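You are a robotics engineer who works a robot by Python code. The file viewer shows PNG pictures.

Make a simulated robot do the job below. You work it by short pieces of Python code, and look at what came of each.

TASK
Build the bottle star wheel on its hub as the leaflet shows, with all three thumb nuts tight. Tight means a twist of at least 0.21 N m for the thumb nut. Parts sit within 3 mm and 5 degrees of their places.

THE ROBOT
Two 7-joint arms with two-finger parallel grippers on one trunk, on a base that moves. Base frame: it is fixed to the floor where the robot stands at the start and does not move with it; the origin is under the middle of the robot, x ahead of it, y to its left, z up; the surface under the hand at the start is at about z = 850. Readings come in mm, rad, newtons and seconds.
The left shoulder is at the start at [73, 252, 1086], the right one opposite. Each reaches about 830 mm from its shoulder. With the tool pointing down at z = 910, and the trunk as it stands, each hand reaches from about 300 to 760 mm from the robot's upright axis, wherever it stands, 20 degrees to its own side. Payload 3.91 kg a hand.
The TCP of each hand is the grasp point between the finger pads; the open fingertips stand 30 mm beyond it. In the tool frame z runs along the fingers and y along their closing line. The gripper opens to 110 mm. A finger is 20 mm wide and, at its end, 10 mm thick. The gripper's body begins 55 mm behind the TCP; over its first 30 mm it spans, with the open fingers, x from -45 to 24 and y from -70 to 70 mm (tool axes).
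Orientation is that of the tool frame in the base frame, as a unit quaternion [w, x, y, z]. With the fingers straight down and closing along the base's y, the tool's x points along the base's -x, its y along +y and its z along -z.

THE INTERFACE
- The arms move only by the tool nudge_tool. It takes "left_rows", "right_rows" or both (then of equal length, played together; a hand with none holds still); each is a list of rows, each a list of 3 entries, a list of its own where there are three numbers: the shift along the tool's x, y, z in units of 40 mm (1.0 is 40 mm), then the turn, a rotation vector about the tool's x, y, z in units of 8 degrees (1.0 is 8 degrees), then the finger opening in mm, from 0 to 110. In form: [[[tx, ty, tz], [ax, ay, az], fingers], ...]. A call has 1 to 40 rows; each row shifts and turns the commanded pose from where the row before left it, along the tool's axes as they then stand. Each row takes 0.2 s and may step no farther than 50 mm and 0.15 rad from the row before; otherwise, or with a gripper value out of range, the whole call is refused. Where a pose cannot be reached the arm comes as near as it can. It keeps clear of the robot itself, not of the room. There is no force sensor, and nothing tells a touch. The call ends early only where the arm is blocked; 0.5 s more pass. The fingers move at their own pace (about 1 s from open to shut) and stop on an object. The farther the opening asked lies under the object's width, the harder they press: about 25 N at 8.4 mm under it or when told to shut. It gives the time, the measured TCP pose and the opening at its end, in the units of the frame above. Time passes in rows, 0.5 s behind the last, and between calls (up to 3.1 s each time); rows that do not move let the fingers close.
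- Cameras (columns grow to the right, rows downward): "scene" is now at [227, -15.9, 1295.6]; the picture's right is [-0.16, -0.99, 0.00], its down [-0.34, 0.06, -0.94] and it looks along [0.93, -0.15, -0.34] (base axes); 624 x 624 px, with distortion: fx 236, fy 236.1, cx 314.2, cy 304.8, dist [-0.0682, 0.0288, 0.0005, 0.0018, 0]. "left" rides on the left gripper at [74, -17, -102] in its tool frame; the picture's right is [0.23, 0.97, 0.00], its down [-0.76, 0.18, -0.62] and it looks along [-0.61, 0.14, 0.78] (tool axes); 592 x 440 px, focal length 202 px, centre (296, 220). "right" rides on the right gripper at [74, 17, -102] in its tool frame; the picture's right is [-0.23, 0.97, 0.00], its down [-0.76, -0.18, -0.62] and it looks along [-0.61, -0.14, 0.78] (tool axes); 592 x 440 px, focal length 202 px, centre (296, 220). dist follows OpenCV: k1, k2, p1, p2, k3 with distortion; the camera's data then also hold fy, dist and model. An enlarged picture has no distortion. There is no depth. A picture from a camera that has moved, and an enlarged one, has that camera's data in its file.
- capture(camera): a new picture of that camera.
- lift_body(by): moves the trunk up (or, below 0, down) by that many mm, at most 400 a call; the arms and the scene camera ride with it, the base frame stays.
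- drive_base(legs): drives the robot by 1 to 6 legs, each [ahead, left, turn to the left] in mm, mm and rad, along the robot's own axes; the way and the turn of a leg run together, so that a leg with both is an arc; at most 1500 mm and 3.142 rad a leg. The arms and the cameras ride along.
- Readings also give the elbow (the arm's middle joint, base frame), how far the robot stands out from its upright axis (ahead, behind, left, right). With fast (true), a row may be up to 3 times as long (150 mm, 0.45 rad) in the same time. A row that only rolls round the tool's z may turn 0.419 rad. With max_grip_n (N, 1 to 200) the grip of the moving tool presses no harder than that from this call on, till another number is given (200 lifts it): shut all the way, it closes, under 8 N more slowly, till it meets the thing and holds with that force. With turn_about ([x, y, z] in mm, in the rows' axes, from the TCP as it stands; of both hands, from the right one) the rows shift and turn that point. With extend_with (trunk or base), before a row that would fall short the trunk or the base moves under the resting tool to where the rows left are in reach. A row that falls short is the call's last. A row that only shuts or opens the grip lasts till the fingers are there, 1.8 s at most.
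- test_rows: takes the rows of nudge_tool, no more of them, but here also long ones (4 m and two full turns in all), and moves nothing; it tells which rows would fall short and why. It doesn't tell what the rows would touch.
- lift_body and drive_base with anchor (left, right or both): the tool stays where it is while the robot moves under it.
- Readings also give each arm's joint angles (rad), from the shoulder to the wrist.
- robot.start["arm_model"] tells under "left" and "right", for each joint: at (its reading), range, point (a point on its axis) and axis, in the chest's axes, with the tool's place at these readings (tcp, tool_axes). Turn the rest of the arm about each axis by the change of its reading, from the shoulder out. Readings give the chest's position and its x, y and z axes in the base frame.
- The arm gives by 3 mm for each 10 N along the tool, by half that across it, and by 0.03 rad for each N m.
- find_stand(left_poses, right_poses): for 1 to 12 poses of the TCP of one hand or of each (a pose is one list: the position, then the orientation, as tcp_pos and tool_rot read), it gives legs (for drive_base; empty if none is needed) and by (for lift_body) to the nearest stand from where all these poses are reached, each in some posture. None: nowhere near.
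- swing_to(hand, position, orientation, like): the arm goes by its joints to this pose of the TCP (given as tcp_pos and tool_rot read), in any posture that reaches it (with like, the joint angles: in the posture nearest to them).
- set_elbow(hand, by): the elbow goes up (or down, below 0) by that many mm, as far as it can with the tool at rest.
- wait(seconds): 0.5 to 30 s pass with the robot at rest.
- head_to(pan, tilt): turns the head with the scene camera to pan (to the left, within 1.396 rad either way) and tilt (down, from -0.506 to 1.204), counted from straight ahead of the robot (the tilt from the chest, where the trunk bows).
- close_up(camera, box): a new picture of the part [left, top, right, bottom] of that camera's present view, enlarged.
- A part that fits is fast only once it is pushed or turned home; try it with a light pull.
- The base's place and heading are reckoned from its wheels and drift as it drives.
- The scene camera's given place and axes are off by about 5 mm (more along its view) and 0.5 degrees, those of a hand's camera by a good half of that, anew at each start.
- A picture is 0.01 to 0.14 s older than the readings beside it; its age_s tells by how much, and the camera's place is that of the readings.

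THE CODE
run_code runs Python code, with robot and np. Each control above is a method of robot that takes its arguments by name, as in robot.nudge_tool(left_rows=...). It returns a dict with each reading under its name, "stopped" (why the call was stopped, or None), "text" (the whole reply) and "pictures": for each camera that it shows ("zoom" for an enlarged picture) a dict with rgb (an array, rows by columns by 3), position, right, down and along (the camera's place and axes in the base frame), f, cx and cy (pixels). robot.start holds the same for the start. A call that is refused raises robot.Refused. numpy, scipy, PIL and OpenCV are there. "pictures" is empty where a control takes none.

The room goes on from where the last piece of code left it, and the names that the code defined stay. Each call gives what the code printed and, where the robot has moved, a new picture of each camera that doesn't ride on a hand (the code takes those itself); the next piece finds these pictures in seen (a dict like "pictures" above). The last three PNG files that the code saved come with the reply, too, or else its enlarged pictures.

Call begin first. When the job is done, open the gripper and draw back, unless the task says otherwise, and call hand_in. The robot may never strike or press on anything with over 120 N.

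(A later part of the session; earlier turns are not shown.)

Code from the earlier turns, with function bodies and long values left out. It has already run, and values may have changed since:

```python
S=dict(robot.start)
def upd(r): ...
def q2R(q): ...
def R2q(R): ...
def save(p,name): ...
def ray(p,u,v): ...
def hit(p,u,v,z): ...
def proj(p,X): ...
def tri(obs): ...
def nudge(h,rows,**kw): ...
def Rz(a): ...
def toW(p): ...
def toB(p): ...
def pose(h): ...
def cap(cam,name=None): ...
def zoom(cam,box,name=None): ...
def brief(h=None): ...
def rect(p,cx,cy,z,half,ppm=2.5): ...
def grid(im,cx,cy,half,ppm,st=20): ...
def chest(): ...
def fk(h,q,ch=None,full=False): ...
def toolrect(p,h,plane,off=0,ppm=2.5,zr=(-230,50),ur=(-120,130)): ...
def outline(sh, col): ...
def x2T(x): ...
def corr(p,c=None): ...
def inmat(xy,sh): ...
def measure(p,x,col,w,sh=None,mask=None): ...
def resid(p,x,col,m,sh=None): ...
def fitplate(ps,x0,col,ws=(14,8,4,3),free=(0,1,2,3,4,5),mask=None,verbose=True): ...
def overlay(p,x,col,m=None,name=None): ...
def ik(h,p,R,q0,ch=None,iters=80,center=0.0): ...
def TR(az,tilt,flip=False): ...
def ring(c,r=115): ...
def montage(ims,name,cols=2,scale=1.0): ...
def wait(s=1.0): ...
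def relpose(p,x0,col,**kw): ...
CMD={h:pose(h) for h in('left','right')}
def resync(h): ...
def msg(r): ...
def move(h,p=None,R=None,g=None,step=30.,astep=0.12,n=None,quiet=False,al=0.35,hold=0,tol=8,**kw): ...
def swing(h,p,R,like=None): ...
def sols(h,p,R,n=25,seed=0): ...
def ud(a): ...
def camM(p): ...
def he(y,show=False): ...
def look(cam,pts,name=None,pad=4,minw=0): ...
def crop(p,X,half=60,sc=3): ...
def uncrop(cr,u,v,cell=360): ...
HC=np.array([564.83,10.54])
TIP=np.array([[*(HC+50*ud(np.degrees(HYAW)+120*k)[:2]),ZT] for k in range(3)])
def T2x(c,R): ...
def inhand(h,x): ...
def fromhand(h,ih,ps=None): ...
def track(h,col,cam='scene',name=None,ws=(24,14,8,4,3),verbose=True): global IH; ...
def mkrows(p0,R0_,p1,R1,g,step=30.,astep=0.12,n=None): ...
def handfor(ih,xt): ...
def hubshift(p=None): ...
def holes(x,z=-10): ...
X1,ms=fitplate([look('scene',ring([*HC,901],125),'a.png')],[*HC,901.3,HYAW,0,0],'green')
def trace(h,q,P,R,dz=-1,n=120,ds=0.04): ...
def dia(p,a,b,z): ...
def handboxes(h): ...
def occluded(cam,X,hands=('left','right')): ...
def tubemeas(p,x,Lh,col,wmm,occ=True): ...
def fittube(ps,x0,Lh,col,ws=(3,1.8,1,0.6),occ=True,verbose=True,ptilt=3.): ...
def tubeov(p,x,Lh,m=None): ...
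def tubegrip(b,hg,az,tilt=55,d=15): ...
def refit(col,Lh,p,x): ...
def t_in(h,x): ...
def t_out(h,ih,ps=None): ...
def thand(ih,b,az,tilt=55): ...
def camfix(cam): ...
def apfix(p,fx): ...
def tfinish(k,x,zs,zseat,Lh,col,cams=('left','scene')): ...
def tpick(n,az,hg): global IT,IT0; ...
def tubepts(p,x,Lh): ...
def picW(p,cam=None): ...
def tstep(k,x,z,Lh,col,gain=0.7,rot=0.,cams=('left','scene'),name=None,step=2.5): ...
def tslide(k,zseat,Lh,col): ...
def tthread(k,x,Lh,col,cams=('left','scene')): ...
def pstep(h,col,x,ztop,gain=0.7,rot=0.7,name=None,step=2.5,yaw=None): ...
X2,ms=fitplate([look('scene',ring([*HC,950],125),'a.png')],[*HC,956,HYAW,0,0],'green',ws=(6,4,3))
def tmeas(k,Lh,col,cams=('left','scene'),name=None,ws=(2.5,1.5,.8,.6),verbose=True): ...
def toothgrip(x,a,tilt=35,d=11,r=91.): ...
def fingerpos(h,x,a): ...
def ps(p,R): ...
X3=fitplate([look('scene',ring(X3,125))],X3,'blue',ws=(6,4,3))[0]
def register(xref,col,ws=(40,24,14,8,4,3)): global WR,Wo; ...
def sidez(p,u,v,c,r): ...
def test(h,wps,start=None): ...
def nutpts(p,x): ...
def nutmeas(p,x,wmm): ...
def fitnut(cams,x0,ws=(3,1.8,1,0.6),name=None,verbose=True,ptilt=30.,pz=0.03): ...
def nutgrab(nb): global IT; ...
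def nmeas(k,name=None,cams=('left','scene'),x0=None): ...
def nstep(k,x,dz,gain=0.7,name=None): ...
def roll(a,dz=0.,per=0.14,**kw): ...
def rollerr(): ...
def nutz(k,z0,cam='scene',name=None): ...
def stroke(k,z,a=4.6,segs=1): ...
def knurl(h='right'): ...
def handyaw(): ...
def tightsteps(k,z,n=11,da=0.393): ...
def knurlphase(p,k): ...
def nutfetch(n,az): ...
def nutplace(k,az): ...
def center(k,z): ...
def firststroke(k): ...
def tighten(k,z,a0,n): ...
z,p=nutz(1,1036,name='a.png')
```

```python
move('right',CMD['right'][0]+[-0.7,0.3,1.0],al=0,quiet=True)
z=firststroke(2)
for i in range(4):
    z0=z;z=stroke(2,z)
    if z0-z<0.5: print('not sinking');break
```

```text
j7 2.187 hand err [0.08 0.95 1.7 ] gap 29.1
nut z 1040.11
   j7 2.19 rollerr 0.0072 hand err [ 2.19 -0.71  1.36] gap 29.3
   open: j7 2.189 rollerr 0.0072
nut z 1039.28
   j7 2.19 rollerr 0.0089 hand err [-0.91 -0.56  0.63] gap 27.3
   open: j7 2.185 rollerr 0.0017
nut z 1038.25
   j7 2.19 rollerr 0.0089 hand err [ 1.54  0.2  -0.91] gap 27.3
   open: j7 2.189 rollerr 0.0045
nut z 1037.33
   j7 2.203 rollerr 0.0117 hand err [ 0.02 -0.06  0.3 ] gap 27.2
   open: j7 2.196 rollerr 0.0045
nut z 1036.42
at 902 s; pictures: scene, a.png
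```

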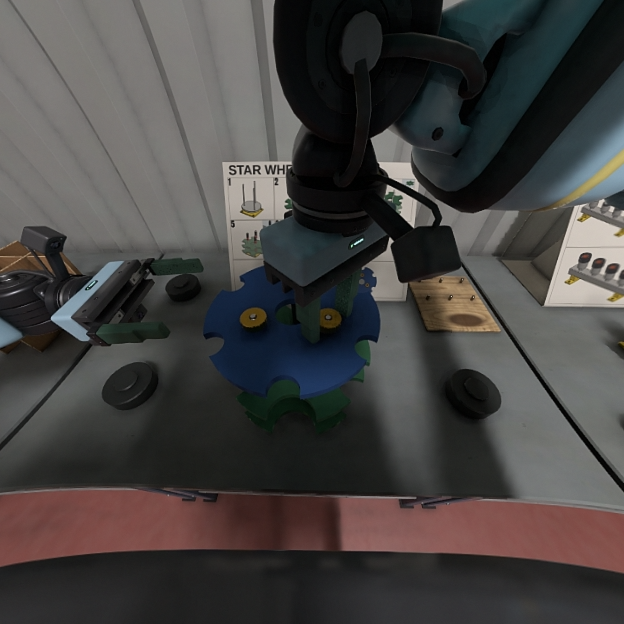

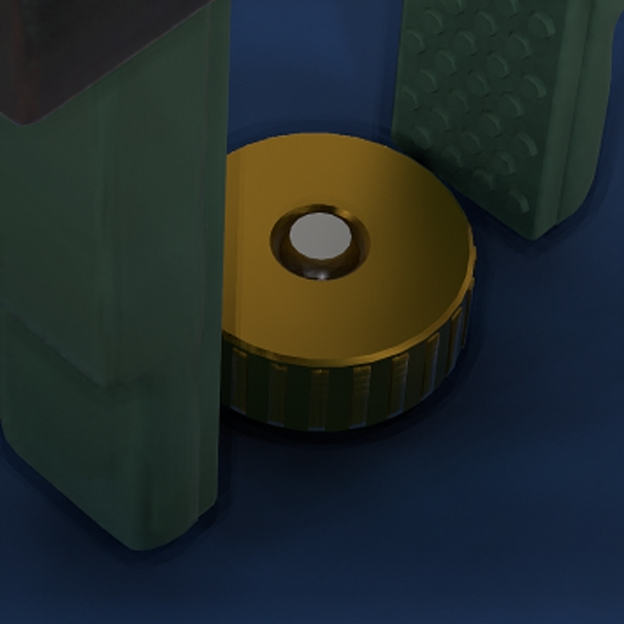

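```python
z=stroke(2,z,a=2.36)
tighten(2,1035.9,0,40)
z,p=nutz(2,1036,name='a.png');print(z)
```

```text
j7 -0.049 rollerr 0.0018 hand err [ 1.15 -0.18  0.51] gap 27.0
   open: j7 -0.045 rollerr 0.0029
nut z 1036.14
free rollerr 0.0076
lag 0.0021 gap 27.5 nut turned 4.3
lag -0.0056 gap 27.5 nut turned 5.6
lag 0.0032 gap 27.5 nut turned 4.8
lag 0.0041 gap 27.5 nut turned 5.1
lag 0.0051 gap 27.5 nut turned 5.0
lag 0.0040 gap 27.5 nut turned 4.6
lag 0.0027 gap 27.5 nut turned 5.4
lag 0.0028 gap 27.5 nut turned 5.1
lag 0.0047 gap 27.5 nut turned 4.6
lag 0.0014 gap 27.5 nut turned 5.2
lag 0.0035 gap 27.5 nut turned 4.9
lag 0.0069 gap 27.5 nut turned 4.8
lag 0.0003 gap 27.5 nut turned 5.2
lag 0.0030 gap 27.5 nut turned 5.2
lag 0.0077 gap 27.5 nut turned 4.6
lag 0.0080 gap 27.5 nut turned 4.8
lag 0.0072 gap 27.5 nut turned 5.1
lag 0.0088 gap 27.5 nut turned 4.5
lag 0.0053 gap 27.5 nut turned 5.1
lag 0.0080 gap 27.5 nut turned 4.9
lag 0.0028 gap 27.5 nut turned 4.6
lag 0.0091 gap 27.5 nut turned 4.4
lag 0.0084 gap 27.5 nut turned 4.9
lag 0.0105 gap 27.5 nut turned 4.8
lag 0.0010 gap 27.5 nut turned 5.1
lag 0.0095 gap 27.5 nut turned 4.1
lag 0.0089 gap 27.3 nut turned 3.9
lag 0.0076 gap 28.3 nut turned 0.1
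lag 0.0058 gap 28.9 nut turned 0.0
lag 0.0096 gap 29.2 nut turned -0.0
lag -0.0027 gap 29.3 nut turned -0.0
lag -0.0026 gap 29.2 nut turned 0.3
lag -0.0004 gap 28.7 nut turned -0.1
lag -0.0083 gap 27.8 nut turned 0.4
lag -0.0018 gap 27.3 nut turned -0.2
lag 0.0114 gap 27.3 nut turned -0.1
lag 0.0129 gap 28.1 nut turned 0.1
lag 0.0071 gap 28.8 nut turned -0.4
lag 0.0117 gap 29.4 nut turned 0.3
lag 0.0045 gap 29.5 nut turned -0.3
open rollerr -0.0025 j7 1.072
1035.6332173549129
at 937 s; pictures: scene, a.png
```

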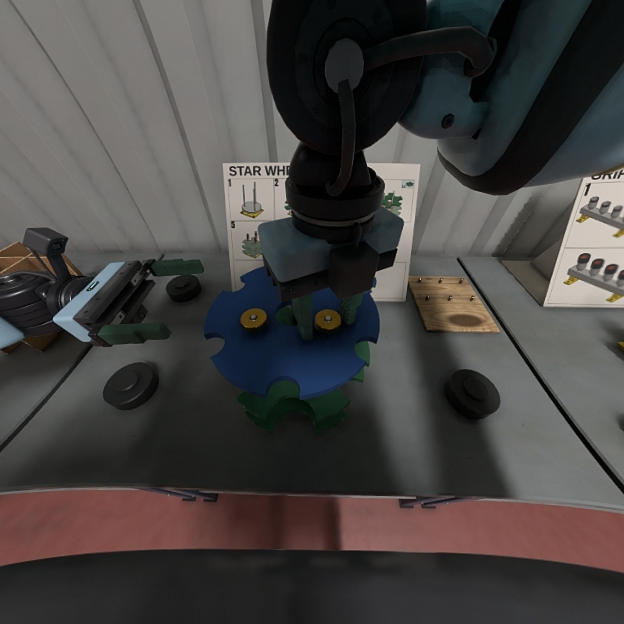

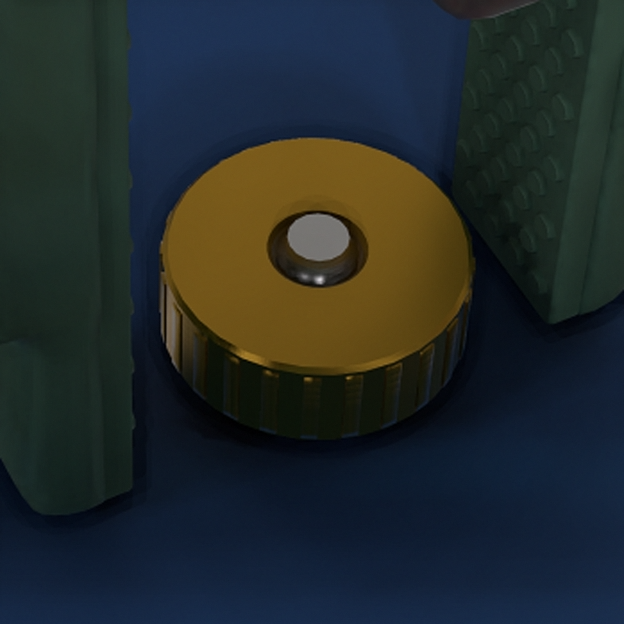

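```python
for k in (0,1):
    resync('right');move('right',CMD['right'][0]+[0,0,45],step=12,quiet=True)
    move('right',[*TIP[k,:2],1112],TR(130,0,True));move('right',[*TIP[k,:2],1085],step=10,quiet=True);move('right',[*TIP[k,:2],1070],step=4)
    print('nut',k);tighten(k,1035.9,0,14)
resync('right');move('right',CMD['right'][0]+[0,0,55],step=12,quiet=True)
```

```text
right at [ 615.26    8.78 1112.7 ] err [ 0.43 -1.01  0.7 ] ang [ 0.11 -0.03 -0.15] gap 44.3 t 942.3
right at [ 610.91   10.09 1070.3 ] err [-3.92  0.3   0.3 ] ang [ 0.05 -0.01 -0.17] gap 44.3 t 944.7
nut 0
free rollerr 0.0019
lag 0.0139 gap 27.8 nut turned 0.1
lag 0.0128 gap 28.5 nut turned -0.5
lag 0.0077 gap 28.7 nut turned -0.2
lag 0.0071 gap 29.4 nut turned 0.3
lag 0.0077 gap 29.3 nut turned -0.3
lag 0.0053 gap 28.7 nut turned -0.1
lag -0.0005 gap 28.7 nut turned 0.1
lag -0.0028 gap 27.6 nut turned 0.2
lag 0.0104 gap 27.5 nut turned 0.2
lag 0.0140 gap 27.7 nut turned -0.0
lag 0.0124 gap 28.4 nut turned 0.2
lag 0.0117 gap 28.9 nut turned -0.1
lag 0.0036 gap 29.2 nut turned 0.3
lag 0.0051 gap 29.1 nut turned 0.1
open rollerr -0.0051 j7 0.293
right at [ 540.26   54.11 1111.1 ] err [-0.22 -0.1  -0.9 ] ang [ 0.    0.   -0.06] gap 44.0 t 961.8
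right at [ 540.37   54.37 1071.1 ] err [-0.12  0.16  1.1 ] ang [0.02 0.07 0.01] gap 44.0 t 964.2
nut 1
free rollerr -0.0001
lag -0.0085 gap 27.8 nut turned 0.1
lag 0.0047 gap 27.1 nut turned -0.4
lag 0.0138 gap 27.8 nut turned -0.6
lag 0.0103 gap 28.3 nut turned 0.2
lag 0.0053 gap 28.9 nut turned -0.3
lag 0.0041 gap 29.1 nut turned 0.1
lag -0.0029 gap 29.2 nut turned 0.3
lag 0.0037 gap 29.2 nut turned -0.2
lag -0.0020 gap 28.6 nut turned 0.3
lag -0.0018 gap 27.9 nut turned 0.4
lag 0.0011 gap 27.0 nut turned -0.0
lag 0.0093 gap 27.6 nut turned 0.1
lag 0.0094 gap 28.2 nut turned 0.3
lag 0.0090 gap 29.2 nut turned -0.3
open rollerr 0.0036 j7 0.517
at 977 s; pictures: scene, 2334_zoom.png, 2336_zoom.png, 2338_zoom.png
```

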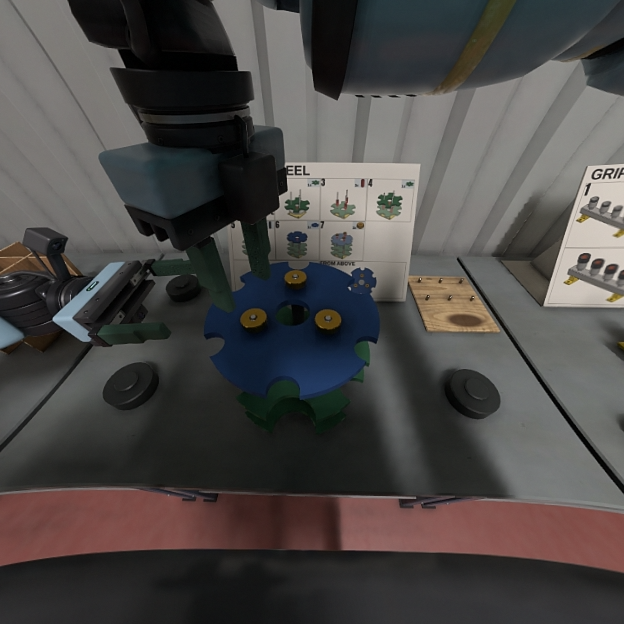

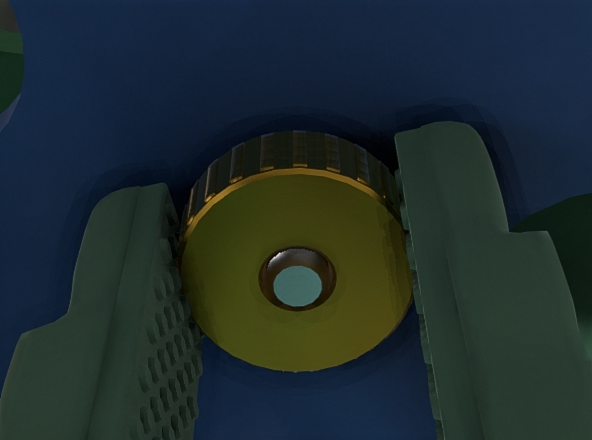

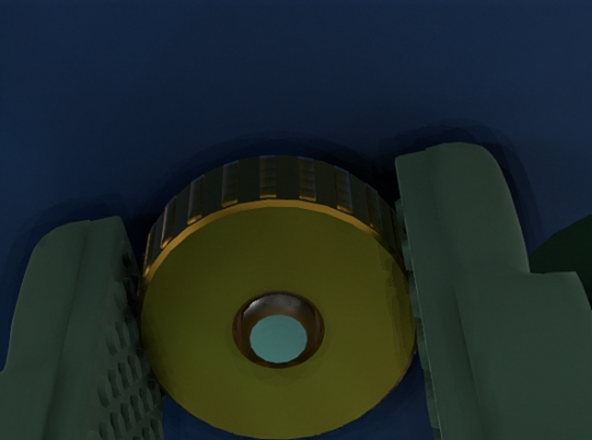

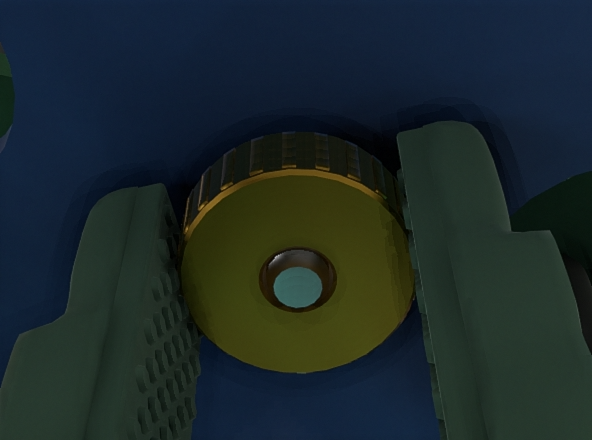

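```python
move('right',[560,-150,1150],TR(40,20,True),g=110);move('right',[540,-330,1150],TR(35,40,True))
move('left',[570,270,1000],TR(-90,95,True))
wait(2)
pl=look('left',np.r_[ring([*HC,860],120),ring([*HC,1060],120)],'a.png')
x,ms=fitplate([look('scene',ring(X3,125),'b.png')],X3,'blue',ws=(6,4,3))
for xr in (X2,X1): fitplate([pl],xr,'green',ws=(5,4,3),free=(0,1,2,3))
print([round(nutz(k,1035.8)[0],2) for k in range(3)])
move('left',[540,340,1140],TR(-50,50,True))
upd(robot.head_to(pan=0,tilt=0.65));brief()
```

```text
right at [ 559.66 -149.98 1152.1 ] err [-0.34  0.02  2.1 ] ang [-0.11 -0.13  0.35] gap 110.1 t 978.9
right at [ 539.01 -328.85 1152.5 ] err [-0.99  1.15  2.5 ] ang [ 0.07 -0.21  0.06] gap 110.1 t 981.1
left at [569.6  271.04 999.2 ] err [-0.4   1.04 -0.8 ] ang [-0.15  0.01 -0.01] gap 110.0 t 982.7
plate c [ 565.1    11.44 1035.06] yaw -1.25 tilt 0.06 -0.00 n [218] med 0.12
plate c [565.94   9.34 954.49] yaw -0.99 tilt -0.01 0.03 n [173] med 0.25
plate c [565.65  10.45 899.71] yaw -0.59 tilt -0.01 -0.01 n [135] med 0.32
[np.float64(1035.78), np.float64(1035.68), np.float64(1035.64)]
left at [ 538.74  340.4  1139.6 ] err [-1.26  0.4  -0.4 ] ang [-0.05  0.06  0.14] gap 110.0 t 987.9
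left [ 538.33  340.33 1139.5 ] z [ 0.49 -0.59 -0.64] x [ 0.42 -0.49  0.77] gap 110.0 j [ 1.65  1.77 -0.59  2.15 -0.88  1.14 -0.37] elb [ 182.94  562.97 1132.2 ]
right [ 539.01 -328.85 1152.4 ] z [ 0.53  0.37 -0.76] x [0.62 0.44 0.65] gap 110.1 j [ 2.57  1.45 -1.27  2.26 -1.22  1.43  0.32] elb [ 272.27 -597.88 1126.4 ]
at 989 s; pictures: scene, a.png, b.png
```

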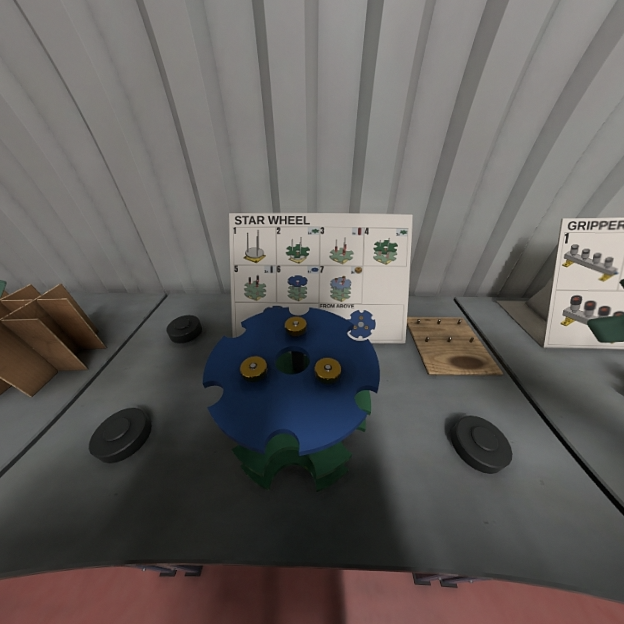

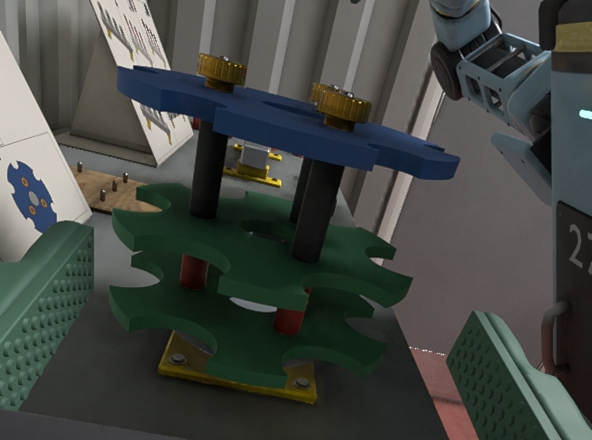

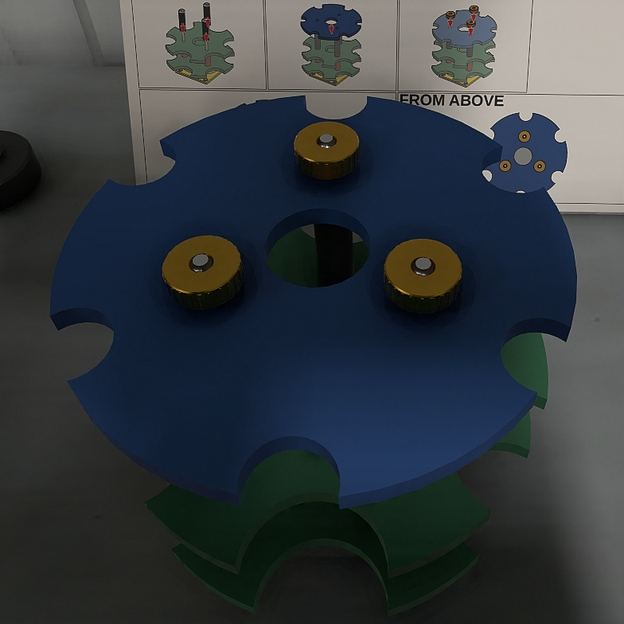

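Request:
hand_in()

```text
Handed in.
```

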